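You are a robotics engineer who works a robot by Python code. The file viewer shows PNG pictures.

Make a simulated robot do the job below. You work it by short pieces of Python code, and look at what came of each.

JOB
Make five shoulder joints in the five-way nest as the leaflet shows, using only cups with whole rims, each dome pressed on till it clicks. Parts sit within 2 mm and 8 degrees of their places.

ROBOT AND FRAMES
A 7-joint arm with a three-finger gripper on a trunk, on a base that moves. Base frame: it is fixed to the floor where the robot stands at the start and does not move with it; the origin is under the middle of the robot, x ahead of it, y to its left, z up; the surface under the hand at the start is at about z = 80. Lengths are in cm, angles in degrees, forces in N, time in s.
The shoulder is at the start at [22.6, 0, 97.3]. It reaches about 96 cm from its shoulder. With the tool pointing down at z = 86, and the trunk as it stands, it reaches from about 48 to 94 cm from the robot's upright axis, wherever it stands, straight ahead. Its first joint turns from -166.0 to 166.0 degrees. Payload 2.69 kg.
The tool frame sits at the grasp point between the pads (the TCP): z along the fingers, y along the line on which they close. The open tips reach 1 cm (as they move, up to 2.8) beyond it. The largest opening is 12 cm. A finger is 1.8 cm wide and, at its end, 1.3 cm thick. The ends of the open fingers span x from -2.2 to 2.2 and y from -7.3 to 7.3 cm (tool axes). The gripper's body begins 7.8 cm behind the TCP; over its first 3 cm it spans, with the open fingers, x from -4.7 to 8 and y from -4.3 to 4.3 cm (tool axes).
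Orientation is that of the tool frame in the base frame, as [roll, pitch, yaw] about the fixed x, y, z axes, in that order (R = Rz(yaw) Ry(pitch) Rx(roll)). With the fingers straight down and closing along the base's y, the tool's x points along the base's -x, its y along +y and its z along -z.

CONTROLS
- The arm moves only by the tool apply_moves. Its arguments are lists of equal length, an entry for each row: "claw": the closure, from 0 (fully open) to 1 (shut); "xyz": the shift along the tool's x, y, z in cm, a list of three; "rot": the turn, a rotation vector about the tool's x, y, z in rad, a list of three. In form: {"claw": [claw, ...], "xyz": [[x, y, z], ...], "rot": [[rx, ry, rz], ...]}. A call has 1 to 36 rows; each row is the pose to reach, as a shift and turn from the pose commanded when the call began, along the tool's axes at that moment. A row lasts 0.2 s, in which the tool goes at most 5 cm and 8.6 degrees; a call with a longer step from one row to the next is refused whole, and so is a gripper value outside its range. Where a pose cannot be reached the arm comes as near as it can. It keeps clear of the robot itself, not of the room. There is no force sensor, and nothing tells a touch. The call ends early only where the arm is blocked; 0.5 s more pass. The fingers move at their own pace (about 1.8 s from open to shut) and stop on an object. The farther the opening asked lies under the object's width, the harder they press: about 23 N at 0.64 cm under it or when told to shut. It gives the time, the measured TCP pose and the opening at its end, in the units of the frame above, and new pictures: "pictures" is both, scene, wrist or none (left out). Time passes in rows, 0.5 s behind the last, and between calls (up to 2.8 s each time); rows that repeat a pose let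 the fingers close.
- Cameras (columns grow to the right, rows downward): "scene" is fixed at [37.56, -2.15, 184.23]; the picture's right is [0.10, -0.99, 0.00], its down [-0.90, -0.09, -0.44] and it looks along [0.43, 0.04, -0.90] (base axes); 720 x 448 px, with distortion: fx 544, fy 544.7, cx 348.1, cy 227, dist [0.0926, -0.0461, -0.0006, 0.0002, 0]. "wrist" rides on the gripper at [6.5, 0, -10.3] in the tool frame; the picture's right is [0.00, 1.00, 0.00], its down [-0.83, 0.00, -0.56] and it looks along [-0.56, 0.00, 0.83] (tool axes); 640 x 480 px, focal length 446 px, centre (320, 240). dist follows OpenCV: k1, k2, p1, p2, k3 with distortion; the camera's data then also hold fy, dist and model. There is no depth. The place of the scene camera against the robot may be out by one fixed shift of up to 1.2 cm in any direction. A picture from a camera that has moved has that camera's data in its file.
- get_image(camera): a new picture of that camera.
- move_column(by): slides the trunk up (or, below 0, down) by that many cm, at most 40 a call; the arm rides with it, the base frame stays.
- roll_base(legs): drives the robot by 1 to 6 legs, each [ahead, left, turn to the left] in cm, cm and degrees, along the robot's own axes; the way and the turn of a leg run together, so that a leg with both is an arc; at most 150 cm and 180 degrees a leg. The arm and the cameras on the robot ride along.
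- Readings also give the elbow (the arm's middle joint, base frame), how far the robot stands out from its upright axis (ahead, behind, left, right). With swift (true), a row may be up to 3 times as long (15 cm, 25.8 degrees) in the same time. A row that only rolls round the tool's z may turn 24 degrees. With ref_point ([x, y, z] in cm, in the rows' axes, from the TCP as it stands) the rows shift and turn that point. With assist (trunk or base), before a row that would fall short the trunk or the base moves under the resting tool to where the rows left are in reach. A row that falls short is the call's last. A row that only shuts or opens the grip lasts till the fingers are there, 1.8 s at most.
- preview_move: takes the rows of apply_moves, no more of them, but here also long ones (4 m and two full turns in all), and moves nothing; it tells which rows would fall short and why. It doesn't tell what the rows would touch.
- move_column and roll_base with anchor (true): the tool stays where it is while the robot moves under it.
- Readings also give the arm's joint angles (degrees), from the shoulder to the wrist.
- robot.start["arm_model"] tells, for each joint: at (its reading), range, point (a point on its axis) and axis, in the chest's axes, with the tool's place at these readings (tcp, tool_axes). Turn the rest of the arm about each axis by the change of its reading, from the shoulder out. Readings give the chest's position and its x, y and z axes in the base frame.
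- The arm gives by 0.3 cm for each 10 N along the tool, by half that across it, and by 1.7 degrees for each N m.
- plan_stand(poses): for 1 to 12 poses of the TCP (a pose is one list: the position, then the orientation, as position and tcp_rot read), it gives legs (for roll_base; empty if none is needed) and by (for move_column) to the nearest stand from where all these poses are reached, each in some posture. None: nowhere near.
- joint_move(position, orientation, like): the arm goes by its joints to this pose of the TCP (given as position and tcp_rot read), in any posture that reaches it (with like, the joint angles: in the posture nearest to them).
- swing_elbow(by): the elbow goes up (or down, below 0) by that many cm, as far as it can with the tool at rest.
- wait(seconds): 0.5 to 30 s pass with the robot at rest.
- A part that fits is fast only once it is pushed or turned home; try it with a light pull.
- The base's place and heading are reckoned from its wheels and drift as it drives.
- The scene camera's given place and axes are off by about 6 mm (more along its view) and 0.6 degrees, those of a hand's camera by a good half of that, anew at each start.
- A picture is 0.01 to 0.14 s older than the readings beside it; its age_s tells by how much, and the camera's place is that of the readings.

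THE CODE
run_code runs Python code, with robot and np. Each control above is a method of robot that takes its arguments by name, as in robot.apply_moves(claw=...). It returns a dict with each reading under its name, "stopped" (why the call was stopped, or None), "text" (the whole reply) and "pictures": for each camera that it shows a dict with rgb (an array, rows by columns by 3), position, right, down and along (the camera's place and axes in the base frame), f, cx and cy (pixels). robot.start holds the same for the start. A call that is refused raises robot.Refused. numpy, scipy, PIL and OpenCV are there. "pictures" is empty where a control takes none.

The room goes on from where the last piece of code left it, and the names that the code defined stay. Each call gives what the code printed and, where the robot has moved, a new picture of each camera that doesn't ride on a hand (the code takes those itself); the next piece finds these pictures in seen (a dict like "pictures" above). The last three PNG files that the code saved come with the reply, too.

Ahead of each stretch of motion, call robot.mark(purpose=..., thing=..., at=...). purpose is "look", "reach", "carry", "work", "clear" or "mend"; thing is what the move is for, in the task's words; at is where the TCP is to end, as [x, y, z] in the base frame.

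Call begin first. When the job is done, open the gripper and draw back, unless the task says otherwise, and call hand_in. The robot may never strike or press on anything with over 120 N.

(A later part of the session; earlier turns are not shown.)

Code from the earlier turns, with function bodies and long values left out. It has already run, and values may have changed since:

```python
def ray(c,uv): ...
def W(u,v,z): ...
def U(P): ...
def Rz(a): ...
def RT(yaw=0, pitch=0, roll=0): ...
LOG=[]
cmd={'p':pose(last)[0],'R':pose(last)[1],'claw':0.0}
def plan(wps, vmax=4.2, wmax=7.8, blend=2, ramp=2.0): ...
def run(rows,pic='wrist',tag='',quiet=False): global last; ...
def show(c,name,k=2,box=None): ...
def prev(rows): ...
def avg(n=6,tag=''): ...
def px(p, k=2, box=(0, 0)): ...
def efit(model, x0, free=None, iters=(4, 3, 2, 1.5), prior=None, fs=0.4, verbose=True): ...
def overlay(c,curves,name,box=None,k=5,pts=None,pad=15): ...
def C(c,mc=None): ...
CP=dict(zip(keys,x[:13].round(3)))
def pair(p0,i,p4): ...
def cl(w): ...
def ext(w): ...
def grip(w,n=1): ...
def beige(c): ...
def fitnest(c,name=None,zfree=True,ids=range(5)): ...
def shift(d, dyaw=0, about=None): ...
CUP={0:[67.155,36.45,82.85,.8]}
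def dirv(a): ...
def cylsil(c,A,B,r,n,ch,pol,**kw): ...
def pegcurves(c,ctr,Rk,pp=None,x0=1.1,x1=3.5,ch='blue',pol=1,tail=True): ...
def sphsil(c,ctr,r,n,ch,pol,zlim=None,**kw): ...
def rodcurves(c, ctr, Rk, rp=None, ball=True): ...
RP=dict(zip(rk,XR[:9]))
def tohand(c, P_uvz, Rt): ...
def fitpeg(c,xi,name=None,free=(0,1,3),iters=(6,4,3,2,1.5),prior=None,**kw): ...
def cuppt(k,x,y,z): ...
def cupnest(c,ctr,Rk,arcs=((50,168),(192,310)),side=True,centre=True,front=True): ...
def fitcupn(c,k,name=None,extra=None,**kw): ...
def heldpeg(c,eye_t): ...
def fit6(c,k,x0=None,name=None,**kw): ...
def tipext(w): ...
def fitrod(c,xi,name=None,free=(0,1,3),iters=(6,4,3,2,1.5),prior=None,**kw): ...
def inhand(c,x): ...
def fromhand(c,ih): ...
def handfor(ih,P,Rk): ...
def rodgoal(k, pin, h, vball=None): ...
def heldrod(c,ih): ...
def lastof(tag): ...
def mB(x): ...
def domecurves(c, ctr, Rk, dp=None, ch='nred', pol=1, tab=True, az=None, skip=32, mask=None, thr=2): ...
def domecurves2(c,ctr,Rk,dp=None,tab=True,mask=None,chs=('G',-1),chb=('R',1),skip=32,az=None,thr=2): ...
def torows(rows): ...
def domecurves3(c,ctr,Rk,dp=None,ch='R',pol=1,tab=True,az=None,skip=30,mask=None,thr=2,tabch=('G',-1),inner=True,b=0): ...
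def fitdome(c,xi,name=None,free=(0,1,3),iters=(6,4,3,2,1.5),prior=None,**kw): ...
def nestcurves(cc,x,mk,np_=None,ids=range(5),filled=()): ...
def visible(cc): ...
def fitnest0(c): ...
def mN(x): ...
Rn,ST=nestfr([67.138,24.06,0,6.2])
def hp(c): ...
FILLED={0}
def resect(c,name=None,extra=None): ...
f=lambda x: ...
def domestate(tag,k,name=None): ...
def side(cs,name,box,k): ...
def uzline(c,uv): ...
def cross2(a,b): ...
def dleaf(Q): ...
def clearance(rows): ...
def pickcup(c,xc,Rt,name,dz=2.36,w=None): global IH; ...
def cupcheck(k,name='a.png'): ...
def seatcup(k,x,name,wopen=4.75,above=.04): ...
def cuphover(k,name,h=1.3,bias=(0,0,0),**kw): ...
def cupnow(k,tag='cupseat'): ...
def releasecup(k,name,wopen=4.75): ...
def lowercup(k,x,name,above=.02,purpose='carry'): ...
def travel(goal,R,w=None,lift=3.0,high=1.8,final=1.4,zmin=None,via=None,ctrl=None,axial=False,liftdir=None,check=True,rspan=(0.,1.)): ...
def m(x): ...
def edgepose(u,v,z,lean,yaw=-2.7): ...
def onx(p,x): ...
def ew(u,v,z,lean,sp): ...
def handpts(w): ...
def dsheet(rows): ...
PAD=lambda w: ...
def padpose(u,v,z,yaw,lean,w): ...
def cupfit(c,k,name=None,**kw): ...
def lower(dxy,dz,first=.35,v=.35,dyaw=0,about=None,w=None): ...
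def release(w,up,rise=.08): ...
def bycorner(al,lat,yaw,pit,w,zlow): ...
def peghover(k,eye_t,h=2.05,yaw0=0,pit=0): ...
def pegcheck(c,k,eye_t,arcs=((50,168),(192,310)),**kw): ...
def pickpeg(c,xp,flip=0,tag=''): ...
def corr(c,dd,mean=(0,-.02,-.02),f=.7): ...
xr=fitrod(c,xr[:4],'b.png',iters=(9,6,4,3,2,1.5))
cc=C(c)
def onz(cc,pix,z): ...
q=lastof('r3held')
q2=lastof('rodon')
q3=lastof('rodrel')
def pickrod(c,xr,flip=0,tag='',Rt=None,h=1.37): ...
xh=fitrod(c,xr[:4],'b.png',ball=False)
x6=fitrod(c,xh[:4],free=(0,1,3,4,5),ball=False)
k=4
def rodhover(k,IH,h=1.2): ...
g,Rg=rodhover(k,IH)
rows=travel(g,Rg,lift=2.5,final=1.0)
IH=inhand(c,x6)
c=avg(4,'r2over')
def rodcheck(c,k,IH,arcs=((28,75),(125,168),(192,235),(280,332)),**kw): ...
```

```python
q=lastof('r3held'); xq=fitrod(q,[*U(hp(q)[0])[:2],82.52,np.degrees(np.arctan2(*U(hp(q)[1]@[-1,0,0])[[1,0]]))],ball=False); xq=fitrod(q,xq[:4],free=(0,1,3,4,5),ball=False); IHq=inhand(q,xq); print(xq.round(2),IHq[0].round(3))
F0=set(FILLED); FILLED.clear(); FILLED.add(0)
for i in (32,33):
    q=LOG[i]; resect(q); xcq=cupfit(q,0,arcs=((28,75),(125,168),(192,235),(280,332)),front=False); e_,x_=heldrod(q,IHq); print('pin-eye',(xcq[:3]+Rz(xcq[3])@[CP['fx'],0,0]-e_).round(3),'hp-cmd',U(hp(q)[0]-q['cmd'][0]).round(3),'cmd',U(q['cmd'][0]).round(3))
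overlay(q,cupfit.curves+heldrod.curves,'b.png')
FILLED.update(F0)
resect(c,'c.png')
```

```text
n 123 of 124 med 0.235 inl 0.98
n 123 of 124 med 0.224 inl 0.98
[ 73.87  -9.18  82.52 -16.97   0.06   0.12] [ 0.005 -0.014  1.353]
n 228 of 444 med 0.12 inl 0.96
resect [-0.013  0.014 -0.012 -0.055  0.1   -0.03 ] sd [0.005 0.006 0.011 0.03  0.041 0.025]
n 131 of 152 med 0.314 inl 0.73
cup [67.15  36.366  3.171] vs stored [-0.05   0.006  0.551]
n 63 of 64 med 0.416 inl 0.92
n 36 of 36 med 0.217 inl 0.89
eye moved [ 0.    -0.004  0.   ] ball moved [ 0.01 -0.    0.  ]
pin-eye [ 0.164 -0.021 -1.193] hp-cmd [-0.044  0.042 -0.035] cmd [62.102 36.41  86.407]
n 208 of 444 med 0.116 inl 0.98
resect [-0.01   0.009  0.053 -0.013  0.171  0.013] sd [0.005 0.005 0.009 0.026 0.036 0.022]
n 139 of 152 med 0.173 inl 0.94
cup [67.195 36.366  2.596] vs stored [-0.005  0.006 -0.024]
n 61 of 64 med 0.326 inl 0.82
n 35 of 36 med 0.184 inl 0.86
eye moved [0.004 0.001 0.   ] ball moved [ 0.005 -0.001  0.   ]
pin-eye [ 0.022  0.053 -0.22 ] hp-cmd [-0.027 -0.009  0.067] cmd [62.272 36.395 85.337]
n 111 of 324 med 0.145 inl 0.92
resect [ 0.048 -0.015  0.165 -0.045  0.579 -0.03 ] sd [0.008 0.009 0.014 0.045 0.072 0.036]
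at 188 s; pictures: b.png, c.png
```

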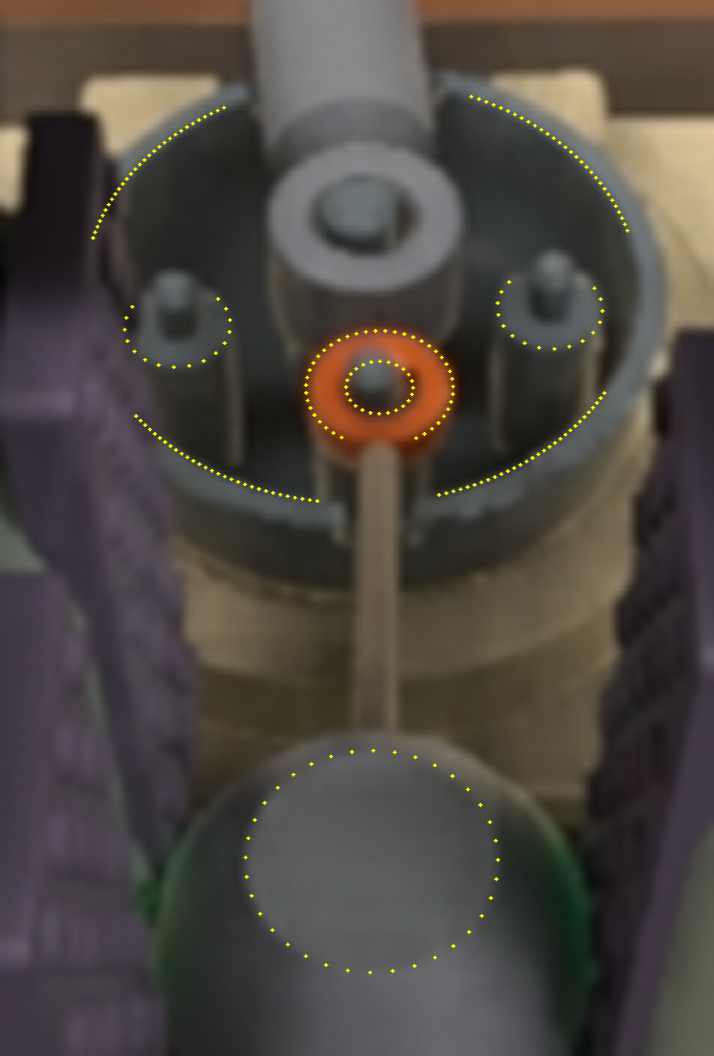

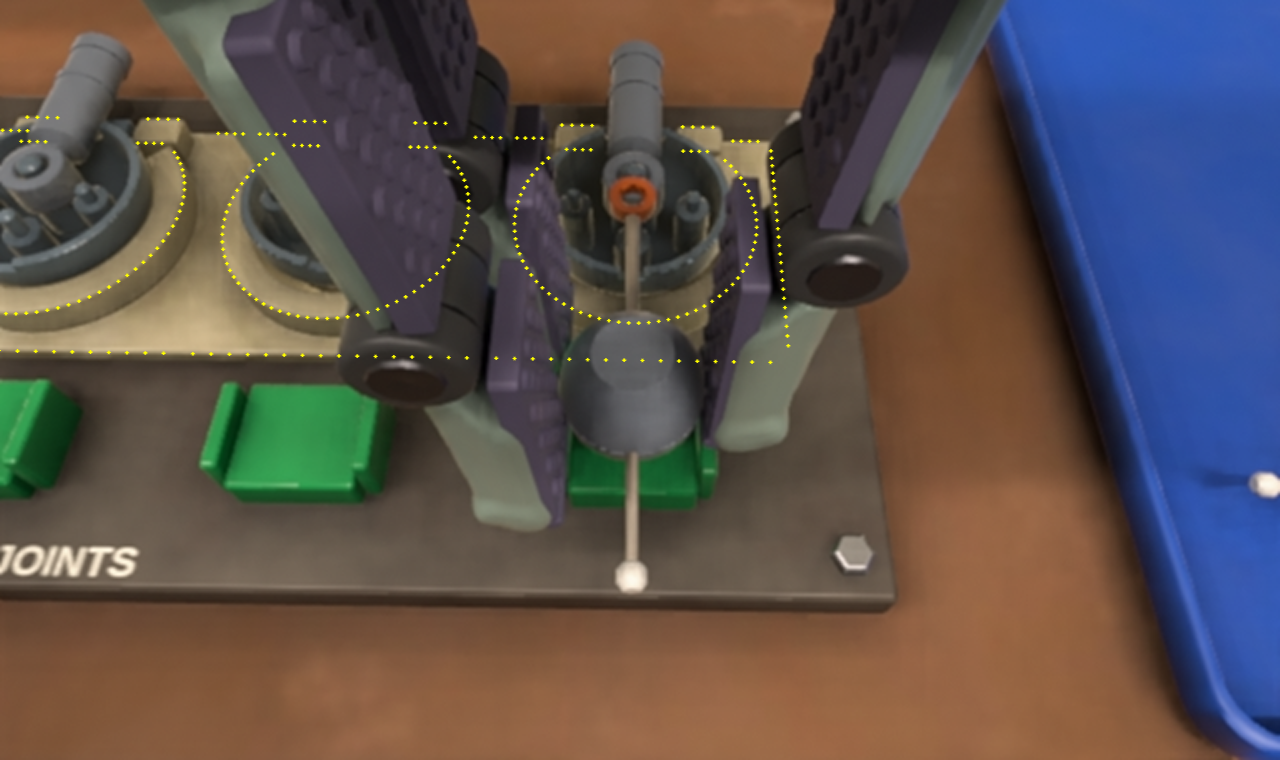

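```python
rows=lower([.02,0.0],-1.08,first=.3,v=.28)
run(rows,tag='r2on'); c=avg(4,'r2on'); show(c,'a.png',2)
xc,dd,xb=rodcheck(c,k,IH,front=False)
```

```text
r2on t 188.7 uvz [62.07 11.69 85.4 ] err [-0.06 -0.03  0.06] rerr [-0.05  0.06 -0.06] w 2.31 q [-29.1, 100.6, 71.6, 136.8, 69.3, 94.1, 85.9] elb [ 61.  48. 105.] trunk [-55.0, 6.3]
noise 2.8952649
n 112 of 324 med 0.191 inl 0.92
resect [-0.025 -0.012  0.161  0.052  0.711 -0.037] sd [0.01  0.012 0.018 0.066 0.103 0.051]
n 136 of 152 med 0.279 inl 0.85
cup [67.172 11.708 -0.825] vs stored [ 0.04  -0.035 -0.564]
n 63 of 64 med 0.35 inl 0.67
n 34 of 36 med 0.173 inl 0.88
eye moved [0.007 0.009 0.   ] ball moved [ 0.001 -0.003  0.   ]
eye [66.035 11.705 83.132] ball [62.14 11.64 84.11  0.99  0.16 -0.68] ball v off -0.02 pin-eye [ 0.08   0.018 -0.292] hp-cmd [-0.026 -0.048  0.183]
at 189 s; pictures: scene, a.png, b.png
```

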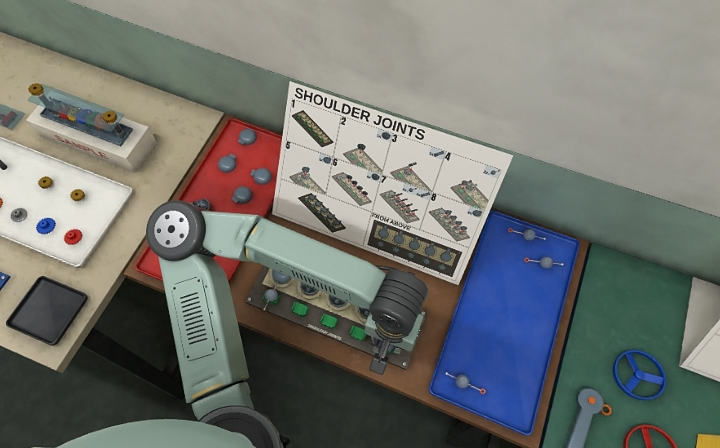

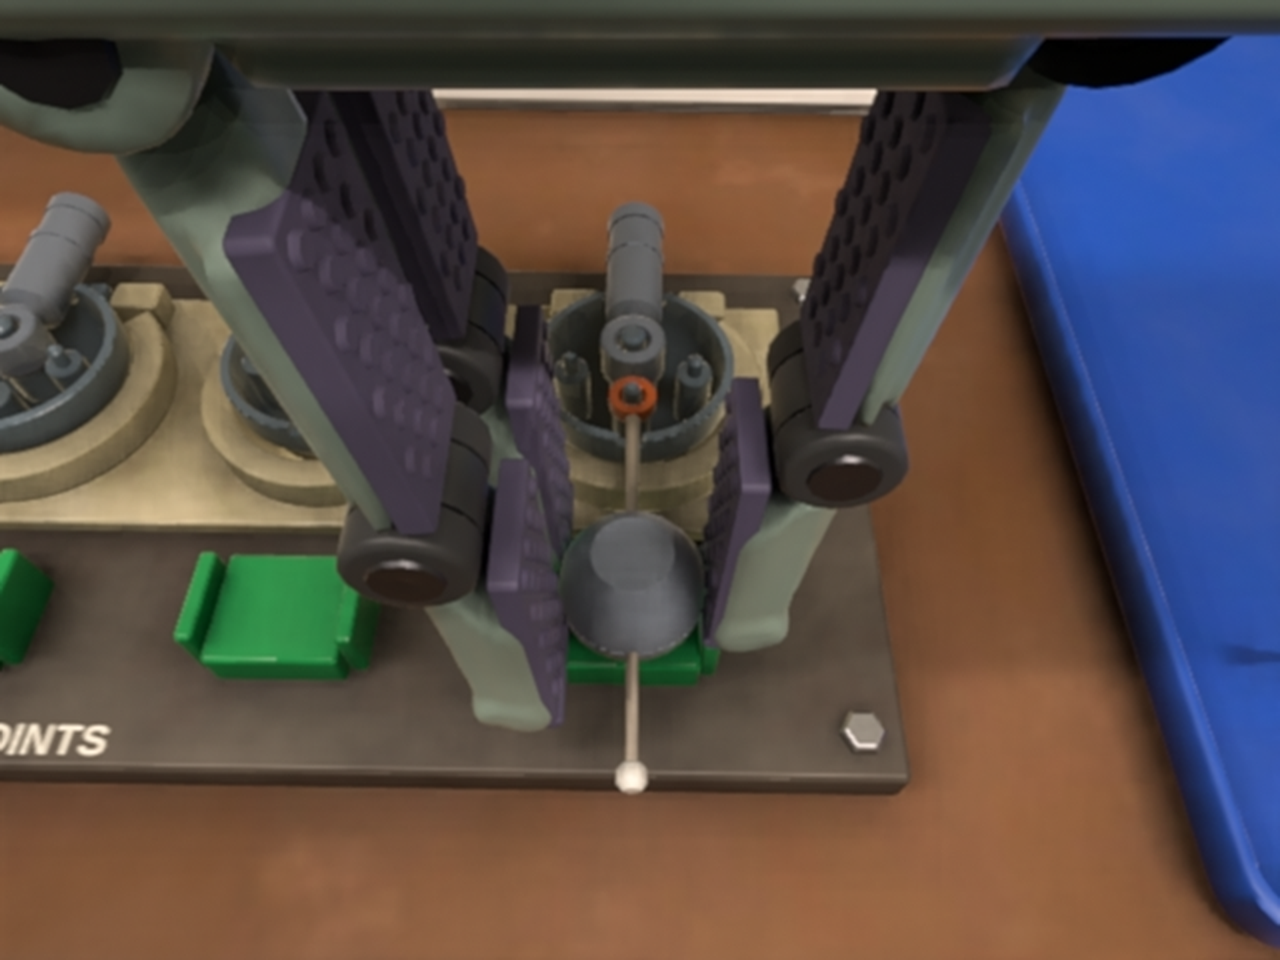

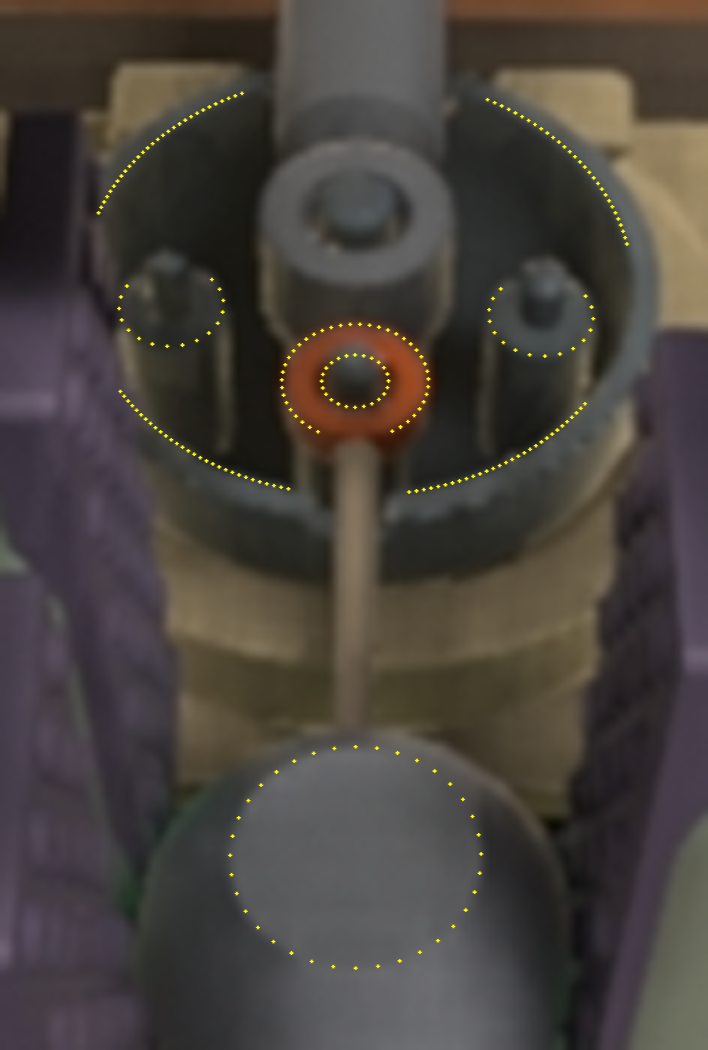

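```python
rows=release(3.2,2.6,rise=-.04)
robot.mark(purpose='clear',thing='rod',at=[float(x) for x in rows[-1][0]])
run(rows,tag='r2rel'); c=avg(4,'r2rel'); show(c,'a.png',2)
resect(c); xc=cupfit(c,k,arcs=((28,75),(125,168),(192,235),(280,332)),front=False)
xq=fitrod(c,[CUP[k][0]-4.95,ST[k][1],83.9,0],'b.png',free=(0,1,2,3),ball=False); e=xq[:3]+Rz(xq[3])@[RP['L'],0,RP['ez']]; print(xq.round(2),'eye-pin',(e-(xc[:3]+Rz(xc[3])@[CP['fx'],0,0])).round(3))
xr=np.array([90.55,-11.67,82.52,105]); g=W(xr[0],xr[1],86.6); Rg=RT(xr[3])
rows=travel(g,Rg,w=3.3,lift=.4,check=False,final=1.2,zmin=88.6,ctrl=(71,-8)); print(dsheet(rows)); print([U(r[0]).round(1).tolist() for r in rows]); r=rows+[(g-[0,0,2.7],Rg,cl(3.3))]; print(prev(r),clearance(r))
```

```text
r2rel t 190.6 uvz [61.95 11.58 87.9 ] err [-0.17 -0.14  0.  ] rerr [-0.05  0.06 -0.06] w 3.21 q [-29.0, 102.2, 67.9, 135.1, 65.7, 95.9, 86.3] elb [ 61.  48. 106.] trunk [-55.0, 6.3]
noise 3.615541
n 130 of 324 med 0.191 inl 0.95
resect [ 0.018  0.012  0.141 -0.24   0.593 -0.193] sd [0.012 0.02  0.019 0.108 0.099 0.067]
n 149 of 152 med 0.161 inl 0.97
cup [67.159 11.716 -0.457] vs stored [ 0.027 -0.027 -0.197]
n 119 of 124 med 0.165 inl 0.86
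[62.17 11.64 83.96  0.96  0.    0.  ] eye-pin [-0.038 -0.021  0.155]
18 every row is in reach {'leaf': (8.6, 12), 'wall': (2.7, 17), 'wrist-leaf': (9.4, 17), 'arm-leaf': (8.6, 17), 'low': (83.5, 17), 'reach': (68.5, 16)}
[15.84, 15.42, 14.59, 13.32, 12.02, 10.98, 10.24, 9.58, 9.1, 8.95, 9.12, 8.76, 8.64, 8.75, 9.09, 9.4, 9.49, 9.49]
[[62.4, 11.2, 88.2], [63.4, 9.1, 88.9], [64.9, 6.4, 89.3], [66.4, 4.1, 89.3], [68.0, 2.0, 89.3], [69.6, -0.0, 89.3], [71.4, -1.8, 89.3], [73.2, -3.5, 89.3], [75.2, -5.1, 89.3], [77.2, -6.5, 89.3], [79.4, -7.7, 89.3], [81.6, -8.8, 89.3], [84.0, -9.8, 89.3], [86.4, -10.6, 89.3], [88.7, -11.2, 88.8], [90.1, -11.6, 87.8], [90.6, -11.7, 86.9], [90.6, -11.7, 86.6]]
every row is in reach {'leaf': (8.6, 12), 'wall': (2.7, 18), 'wrist-leaf': (8.6, 18), 'arm-leaf': (7.4, 18), 'low': (80.8, 18), 'reach': (68.5, 16)}
at 191 s; pictures: scene, a.png, b.png
```

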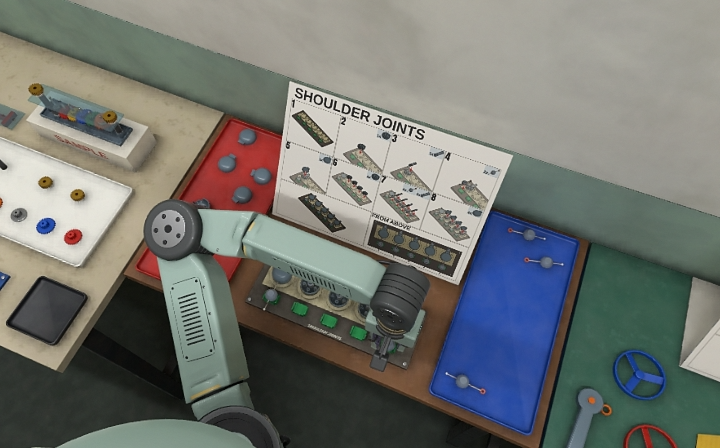

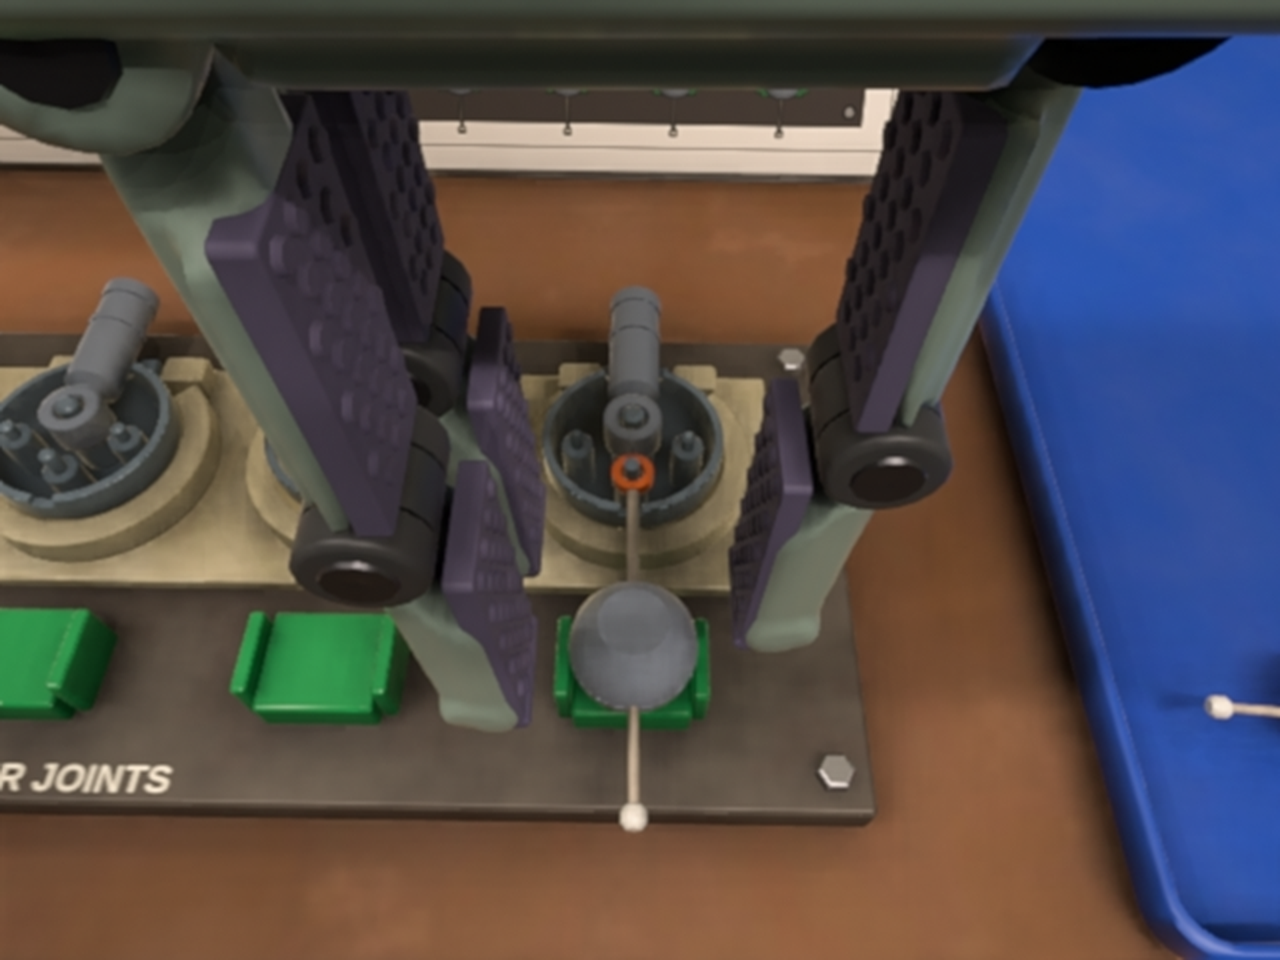

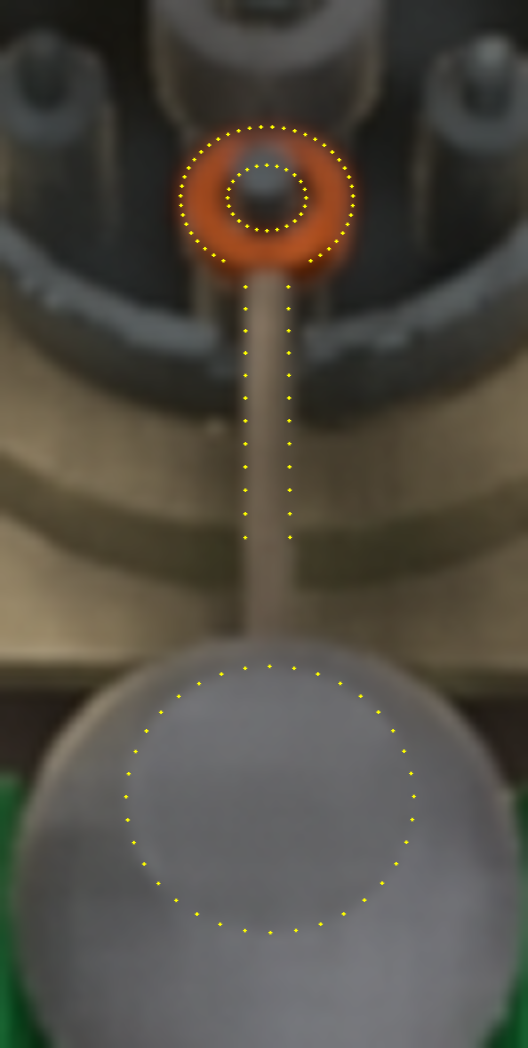

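```python
robot.mark(purpose='reach',thing='rod',at=[float(x) for x in g-[0,0,2.7]])
run(rows,tag='r4hov'); c=avg(4,'r4hov'); show(c,'a.png',2)
xr=fitrod(c,xr[:4],'b.png',iters=(9,6,4,3,2,1.5)); p,Rh=hp(c); print(xr.round(3),U(p).round(3),Rh.T@(W(*xr[:3])-p))
```

```text
r4hov t 194.6 uvz [ 90.47 -11.76  86.67] err [-0.08 -0.09  0.07] rerr [0.07 0.12 0.1 ] w 3.29 q [25.5, 105.5, 98.2, 48.2, 72.9, 94.4, 18.6] elb [ 68.  16. 106.] trunk [-55.0, 6.3]
noise 2.3063693
n 132 of 152 med 0.214 inl 0.93
[ 90.657 -11.604  82.52  105.257   0.      0.   ] [ 90.521 -11.743  86.62 ] [-0.09358405 -0.17833801  4.09951752]
at 195 s; pictures: scene, a.png, b.png
```

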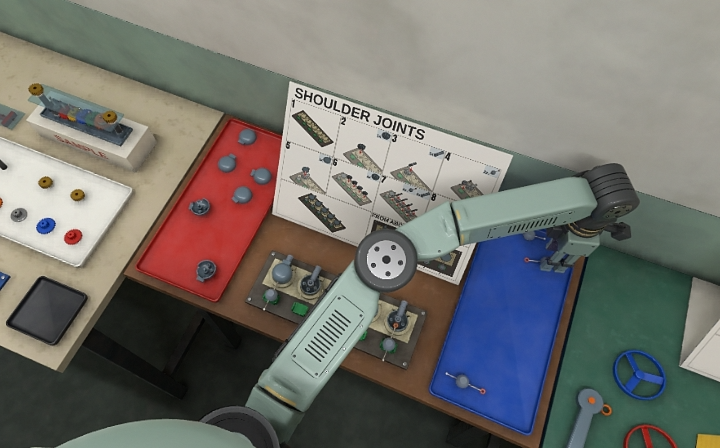

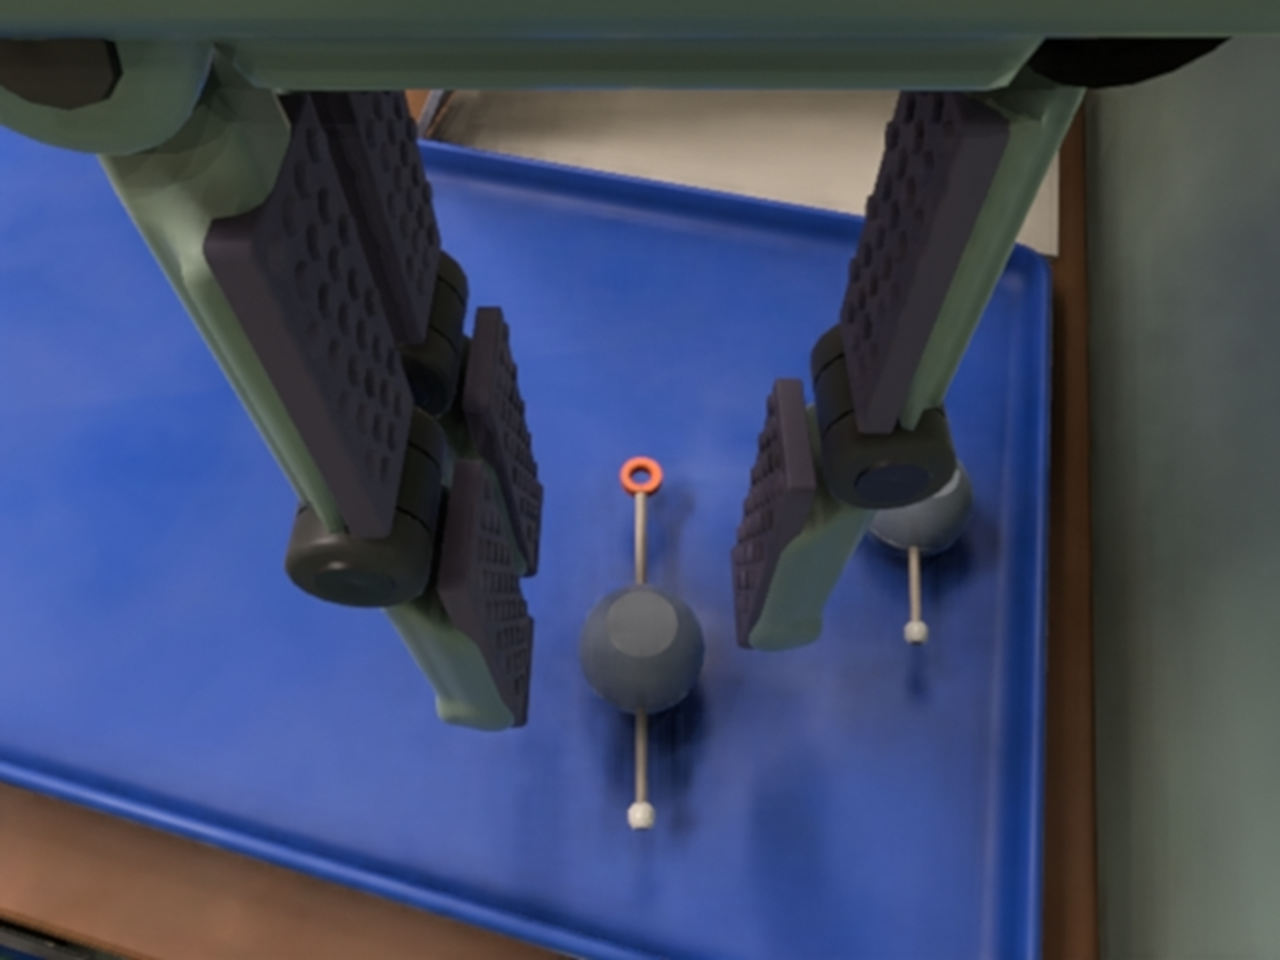

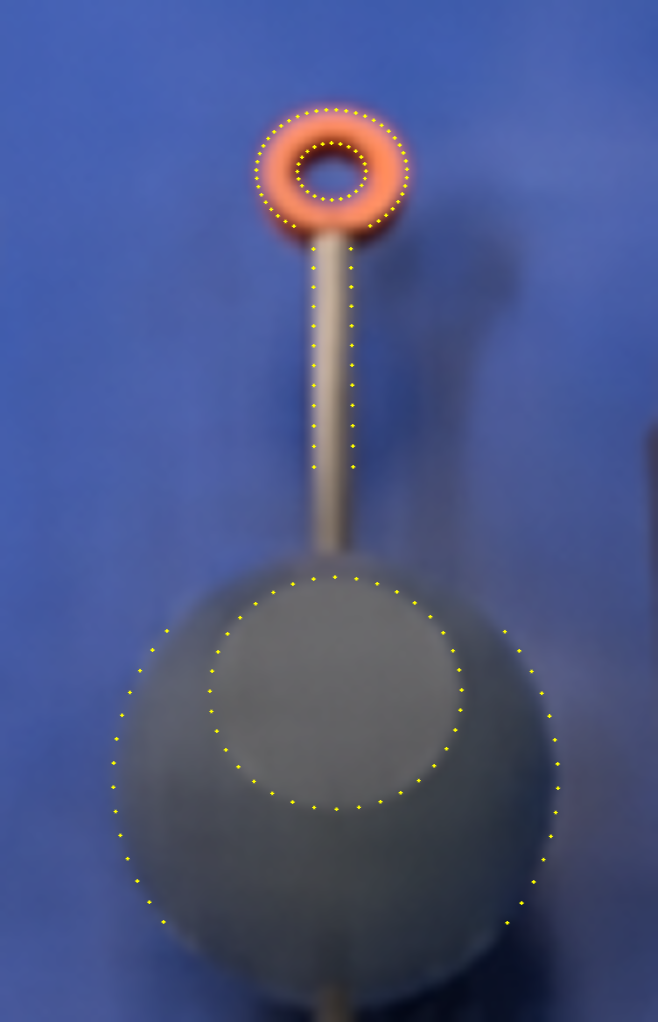

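```python
cc=C(c); print('tray back rim',[onz(cc,q,81.15).round(2) for q in ((1045,400),(1042,700),(1038,900))],'wall foot',[onz(cc,q,80).round(2) for q in ((1087,300),(1092,600),(1097,900))])
c=pickrod(c,xr,tag='r4grip',h=1.35); show(c,'a.png',2)
xh=fitrod(c,xr[:4],ball=False); x6=fitrod(c,xh[:4],'b.png',free=(0,1,3,4,5),ball=False); IH=inhand(c,x6); print(xh.round(3),x6.round(2),U(hp(c)[0]).round(3),IH[0].round(3))
k=3
g,Rg=rodhover(k,IH)
rows=travel(g,Rg,lift=2.5,final=1.0,ctrl=(64,-6),zmin=88.8); print([U(r[0]).round(1).tolist() for r in rows])
```

```text
tray back rim [array([98.11, -3.14, 81.15]), array([ 98.16, -10.58,  81.15]), array([ 98.15, -14.13,  81.15])] wall foot [array([99.56,  1.78, 80.  ]), array([99.57, -7.48, 80.  ]), array([ 99.57, -13.57,  80.  ])]
r4grip t 196.7 uvz [ 90.65 -11.59  83.77] err [ 0.01 -0.05 -0.08] rerr [ 0.01  0.26 -0.06] w 2.32 q [24.3, 103.6, 98.9, 50.6, 73.7, 91.9, 17.7] elb [ 68.  17. 105.] trunk [-55.0, 6.3]
noise 3.639745
n 124 of 124 med 0.252 inl 0.82
n 123 of 124 med 0.213 inl 0.8
[ 90.658 -11.663  82.52  105.356   0.      0.   ] [ 90.66 -11.66  82.52 105.58  -0.03  -0.65] [ 90.622 -11.582  83.804] [ 0.087 -0.013  1.284]
19 every row is in reach {'leaf': (8.4, 3), 'wall': (2.7, 0), 'wrist-leaf': (8.5, 0), 'arm-leaf': (7.4, 0), 'low': (81.3, 0), 'reach': (68.0, 0)}
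[[90.6, -11.5, 84.3], [90.3, -11.5, 85.7], [88.3, -11.0, 87.5], [85.1, -10.0, 88.6], [81.9, -8.8, 88.8], [78.9, -7.5, 88.8], [76.2, -6.0, 88.8], [73.7, -4.3, 88.8], [71.5, -2.5, 88.8], [69.5, -0.4, 88.8], [67.8, 1.8, 88.8], [66.2, 4.2, 88.8], [65.0, 6.8, 88.8], [64.0, 9.5, 88.8], [63.2, 12.5, 88.8], [62.7, 15.2, 88.5], [62.5, 17.2, 87.5], [62.4, 17.8, 86.6], [62.4, 17.9, 86.3]]
at 197 s; pictures: scene, a.png, b.png
```

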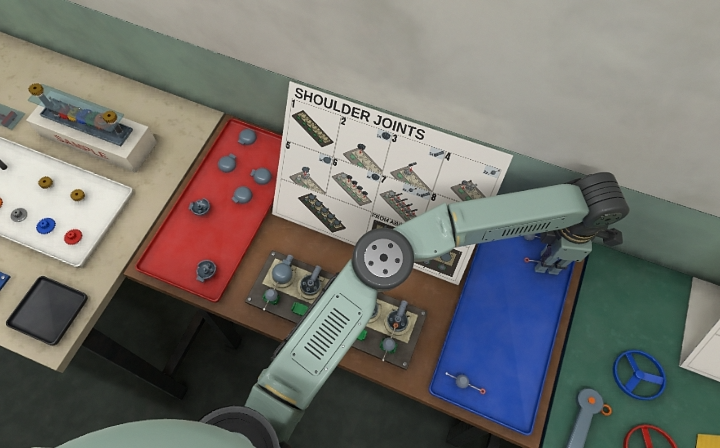

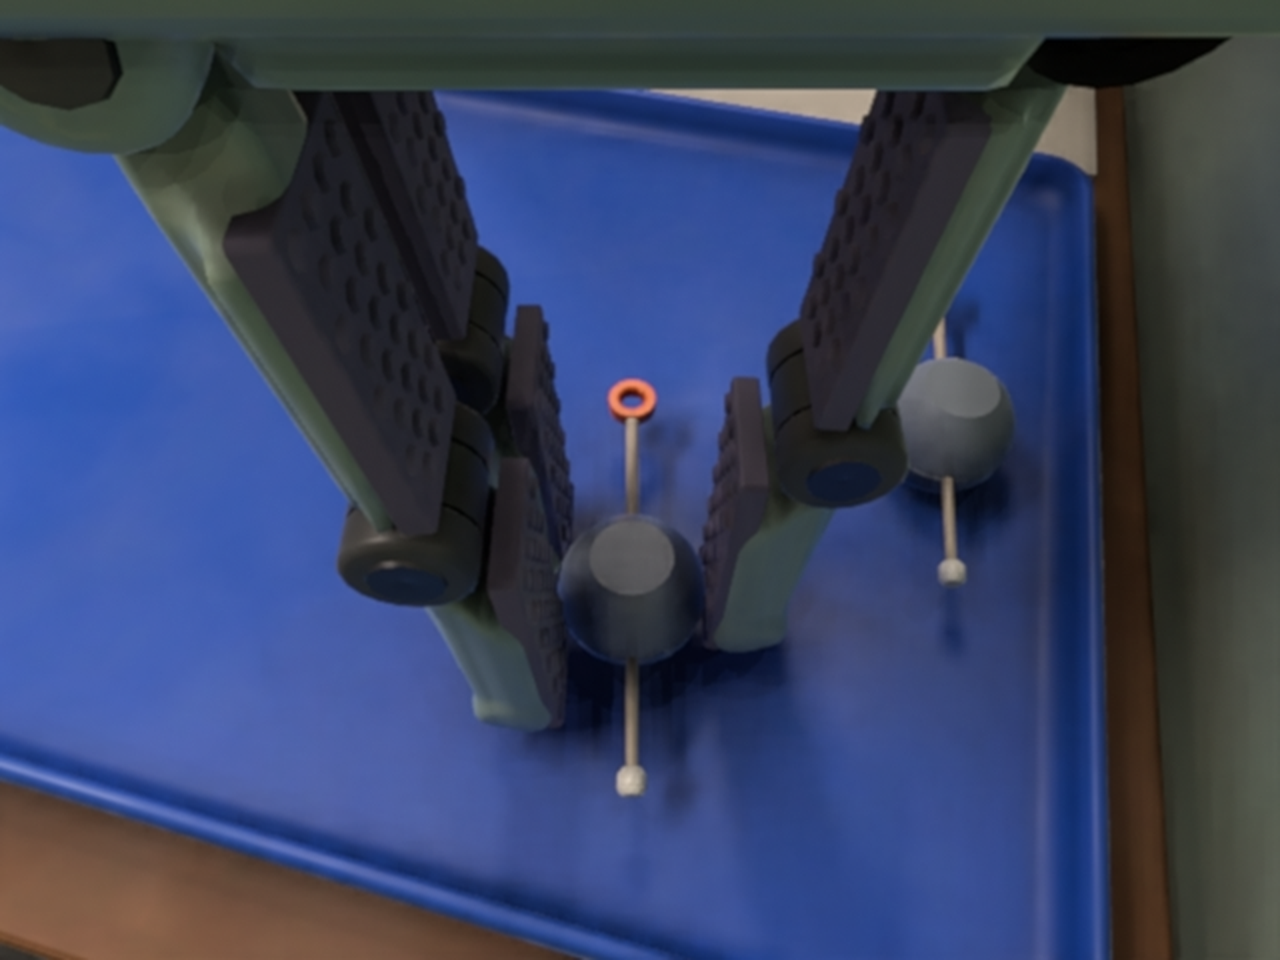

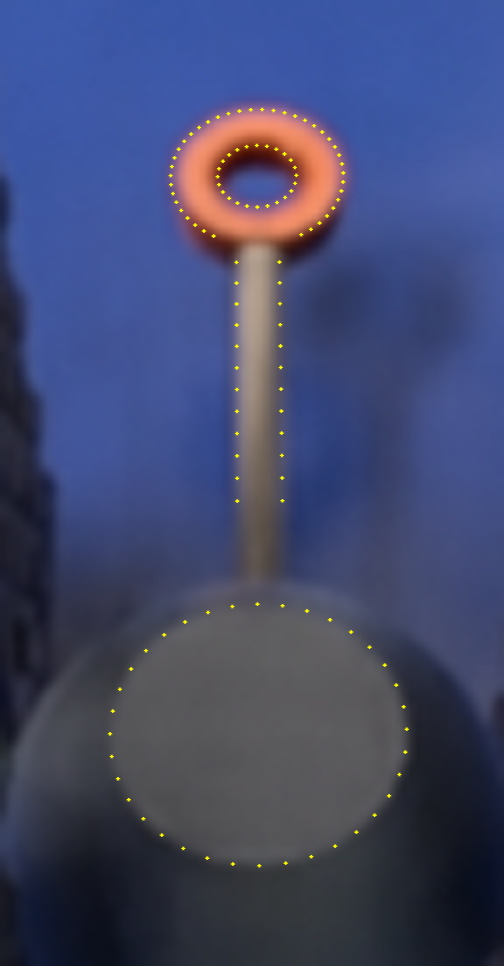

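```python
for q,x0 in ((lastof('r3held'),[73.87,-9.18,82.52,-16.97]),(lastof('r2grip'),[64.926,-12.496,82.52,-36.15]),(c,xh[:4])):
    xz=fitrod(q,x0,free=(0,1,2,3),ball=False); print(xz.round(3),inhand(q,xz)[0].round(3),efit.sd.round(3))
robot.mark(purpose='carry',thing='rod',at=[float(x) for x in g+[0,0,-1.0]])
run(rows,tag='r4over'); c=avg(4,'r4over'); show(c,'a.png',2)
xc,dd,xb=rodcheck(c,k,IH,front=False)
```

```text
n 123 of 124 med 0.213 inl 0.98
[ 73.875  -9.18   82.505 -16.937   0.      0.   ] [-0.003 -0.014  1.368] [0.011 0.004 0.017 0.062]
n 124 of 124 med 0.183 inl 0.92
[ 64.853 -12.441  82.646 -36.181   0.      0.   ] [ 0.014 -0.024  1.287] [0.01  0.007 0.016 0.052]
n 124 of 124 med 0.255 inl 0.82
[ 90.657 -11.66   82.515 105.351   0.      0.   ] [ 0.084 -0.014  1.289] [0.005 0.012 0.02  0.092]
r4over t 200.8 uvz [62.42 17.71 86.25] err [ 0.03 -0.14 -0.04] rerr [0.01 0.04 0.06] w 2.32 q [-41.0, 101.0, 69.1, 139.0, 67.0, 95.6, 96.6] elb [ 55.  53. 105.] trunk [-55.0, 6.3]
noise 2.4167538
n 172 of 424 med 0.179 inl 0.92
resect [ 0.032  0.013  0.065 -0.049  0.285 -0.133] sd [0.005 0.012 0.007 0.053 0.061 0.035]
n 129 of 152 med 0.25 inl 0.87
cup [67.288 17.846 -0.651] vs stored [ 0.038  0.006 -0.237]
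n 59 of 64 med 0.215 inl 0.85
n 35 of 36 med 0.103 inl 0.83
eye moved [-0.002 -0.017  0.   ] ball moved [0.015 0.001 0.   ]
eye [66.168 17.8   84.099] ball [62.28 17.83 85.08 -0.15  0.3  -0.13] ball v off -0.032 pin-eye [ 0.064  0.059 -1.259] hp-cmd [-0.012 -0.025  0.079]
at 201 s; pictures: scene, a.png, b.png
```

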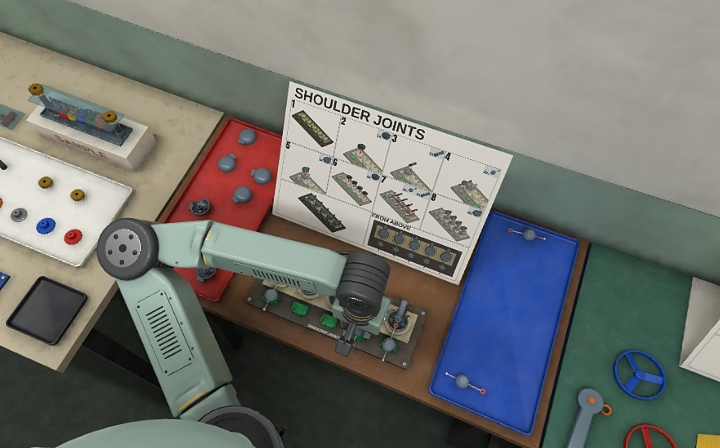

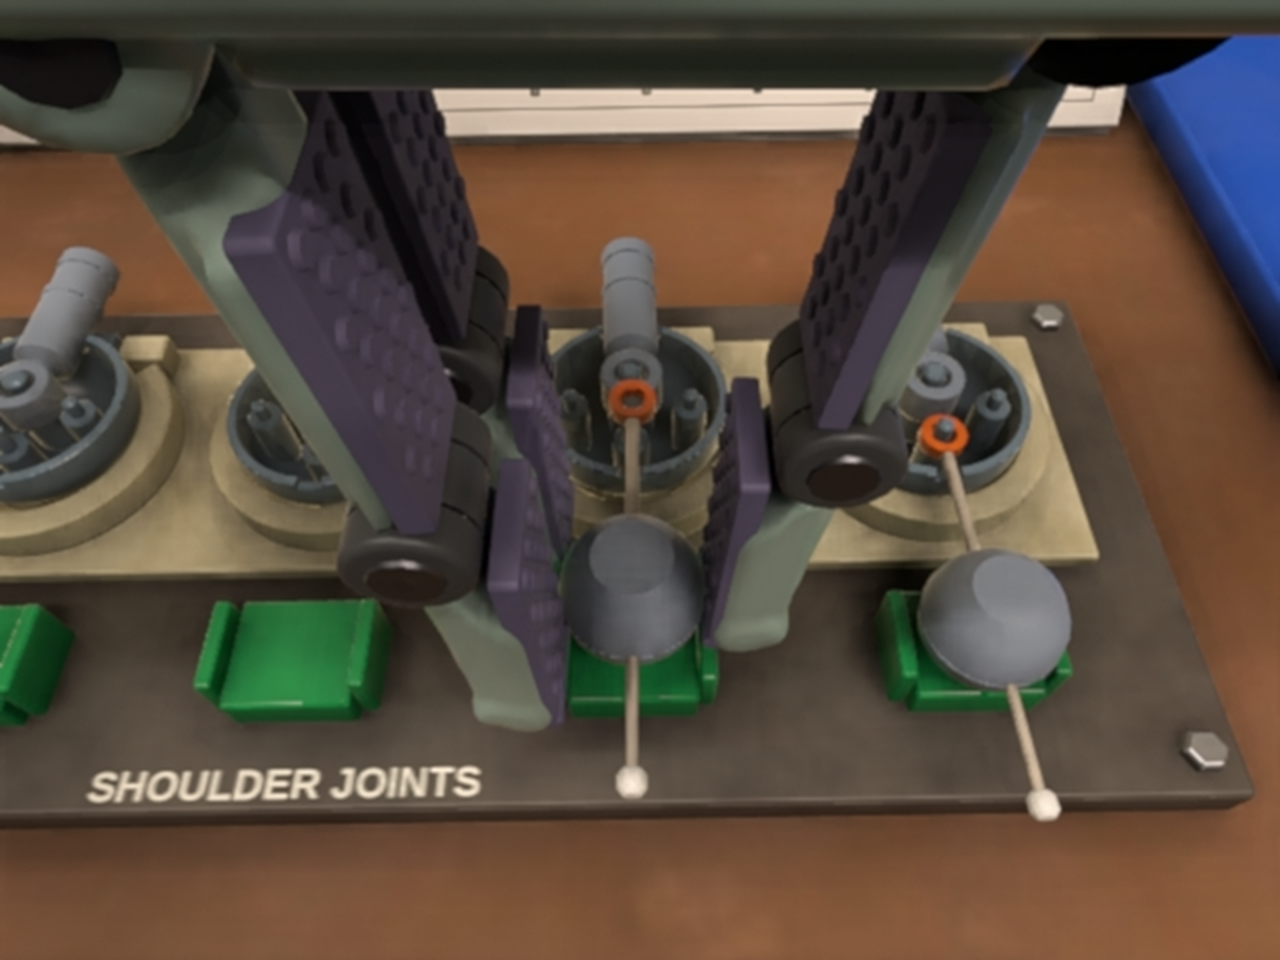

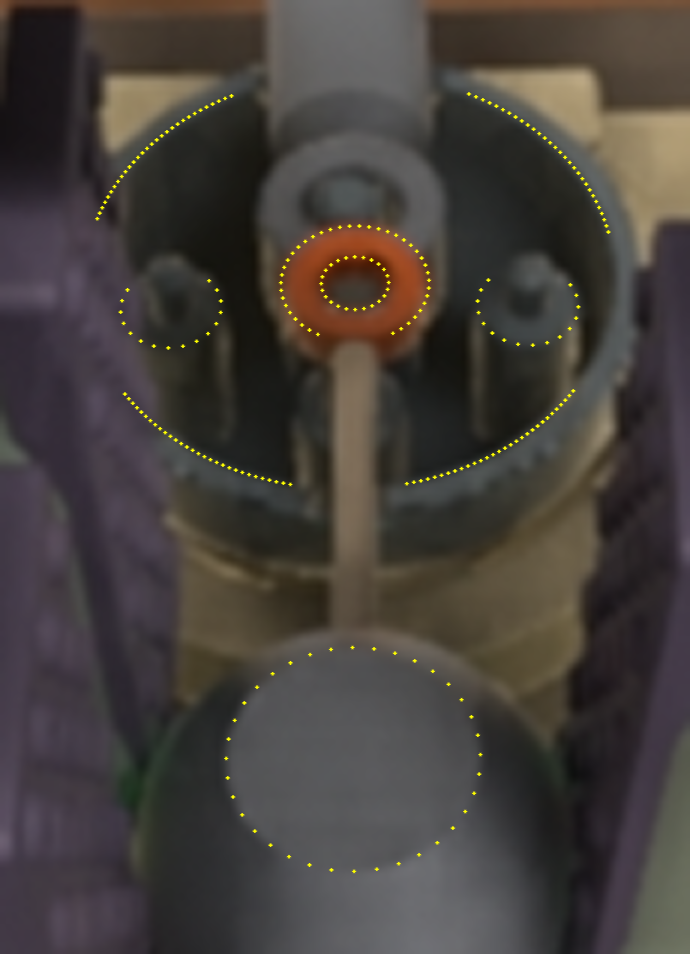

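```python
rows=lower([.05,.05],-1.03,first=.3,v=.28)
run(rows,tag='r4on'); c=avg(4,'r4on'); show(c,'a.png',2)
xc,dd,xb=rodcheck(c,k,IH,front=False)
```

```text
r4on t 202.0 uvz [62.42 17.85 85.47] err [-0.02 -0.05  0.21] rerr [0.01 0.04 0.16] w 2.32 q [-41.1, 100.3, 70.6, 139.6, 68.6, 94.9, 96.5] elb [ 56.  53. 105.] trunk [-55.0, 6.3]
noise 3.372784
n 172 of 424 med 0.188 inl 0.92
resect [-0.043 -0.02   0.033  0.012  0.349 -0.07 ] sd [0.004 0.009 0.006 0.041 0.056 0.032]
n 135 of 152 med 0.248 inl 0.86
cup [67.32  17.85  -0.856] vs stored [ 0.07   0.01  -0.442]
n 60 of 64 med 0.362 inl 0.67
n 35 of 36 med 0.16 inl 0.77
eye moved [ 0.004 -0.014  0.   ] ball moved [0.015 0.001 0.   ]
eye [66.211 17.855 83.081] ball [62.32 17.88 84.07 -0.08  0.33 -0.09] ball v off 0.017 pin-eye [ 0.052  0.011 -0.241] hp-cmd [-0.023 -0.028  0.093]
at 202 s; pictures: scene, a.png, b.png
```

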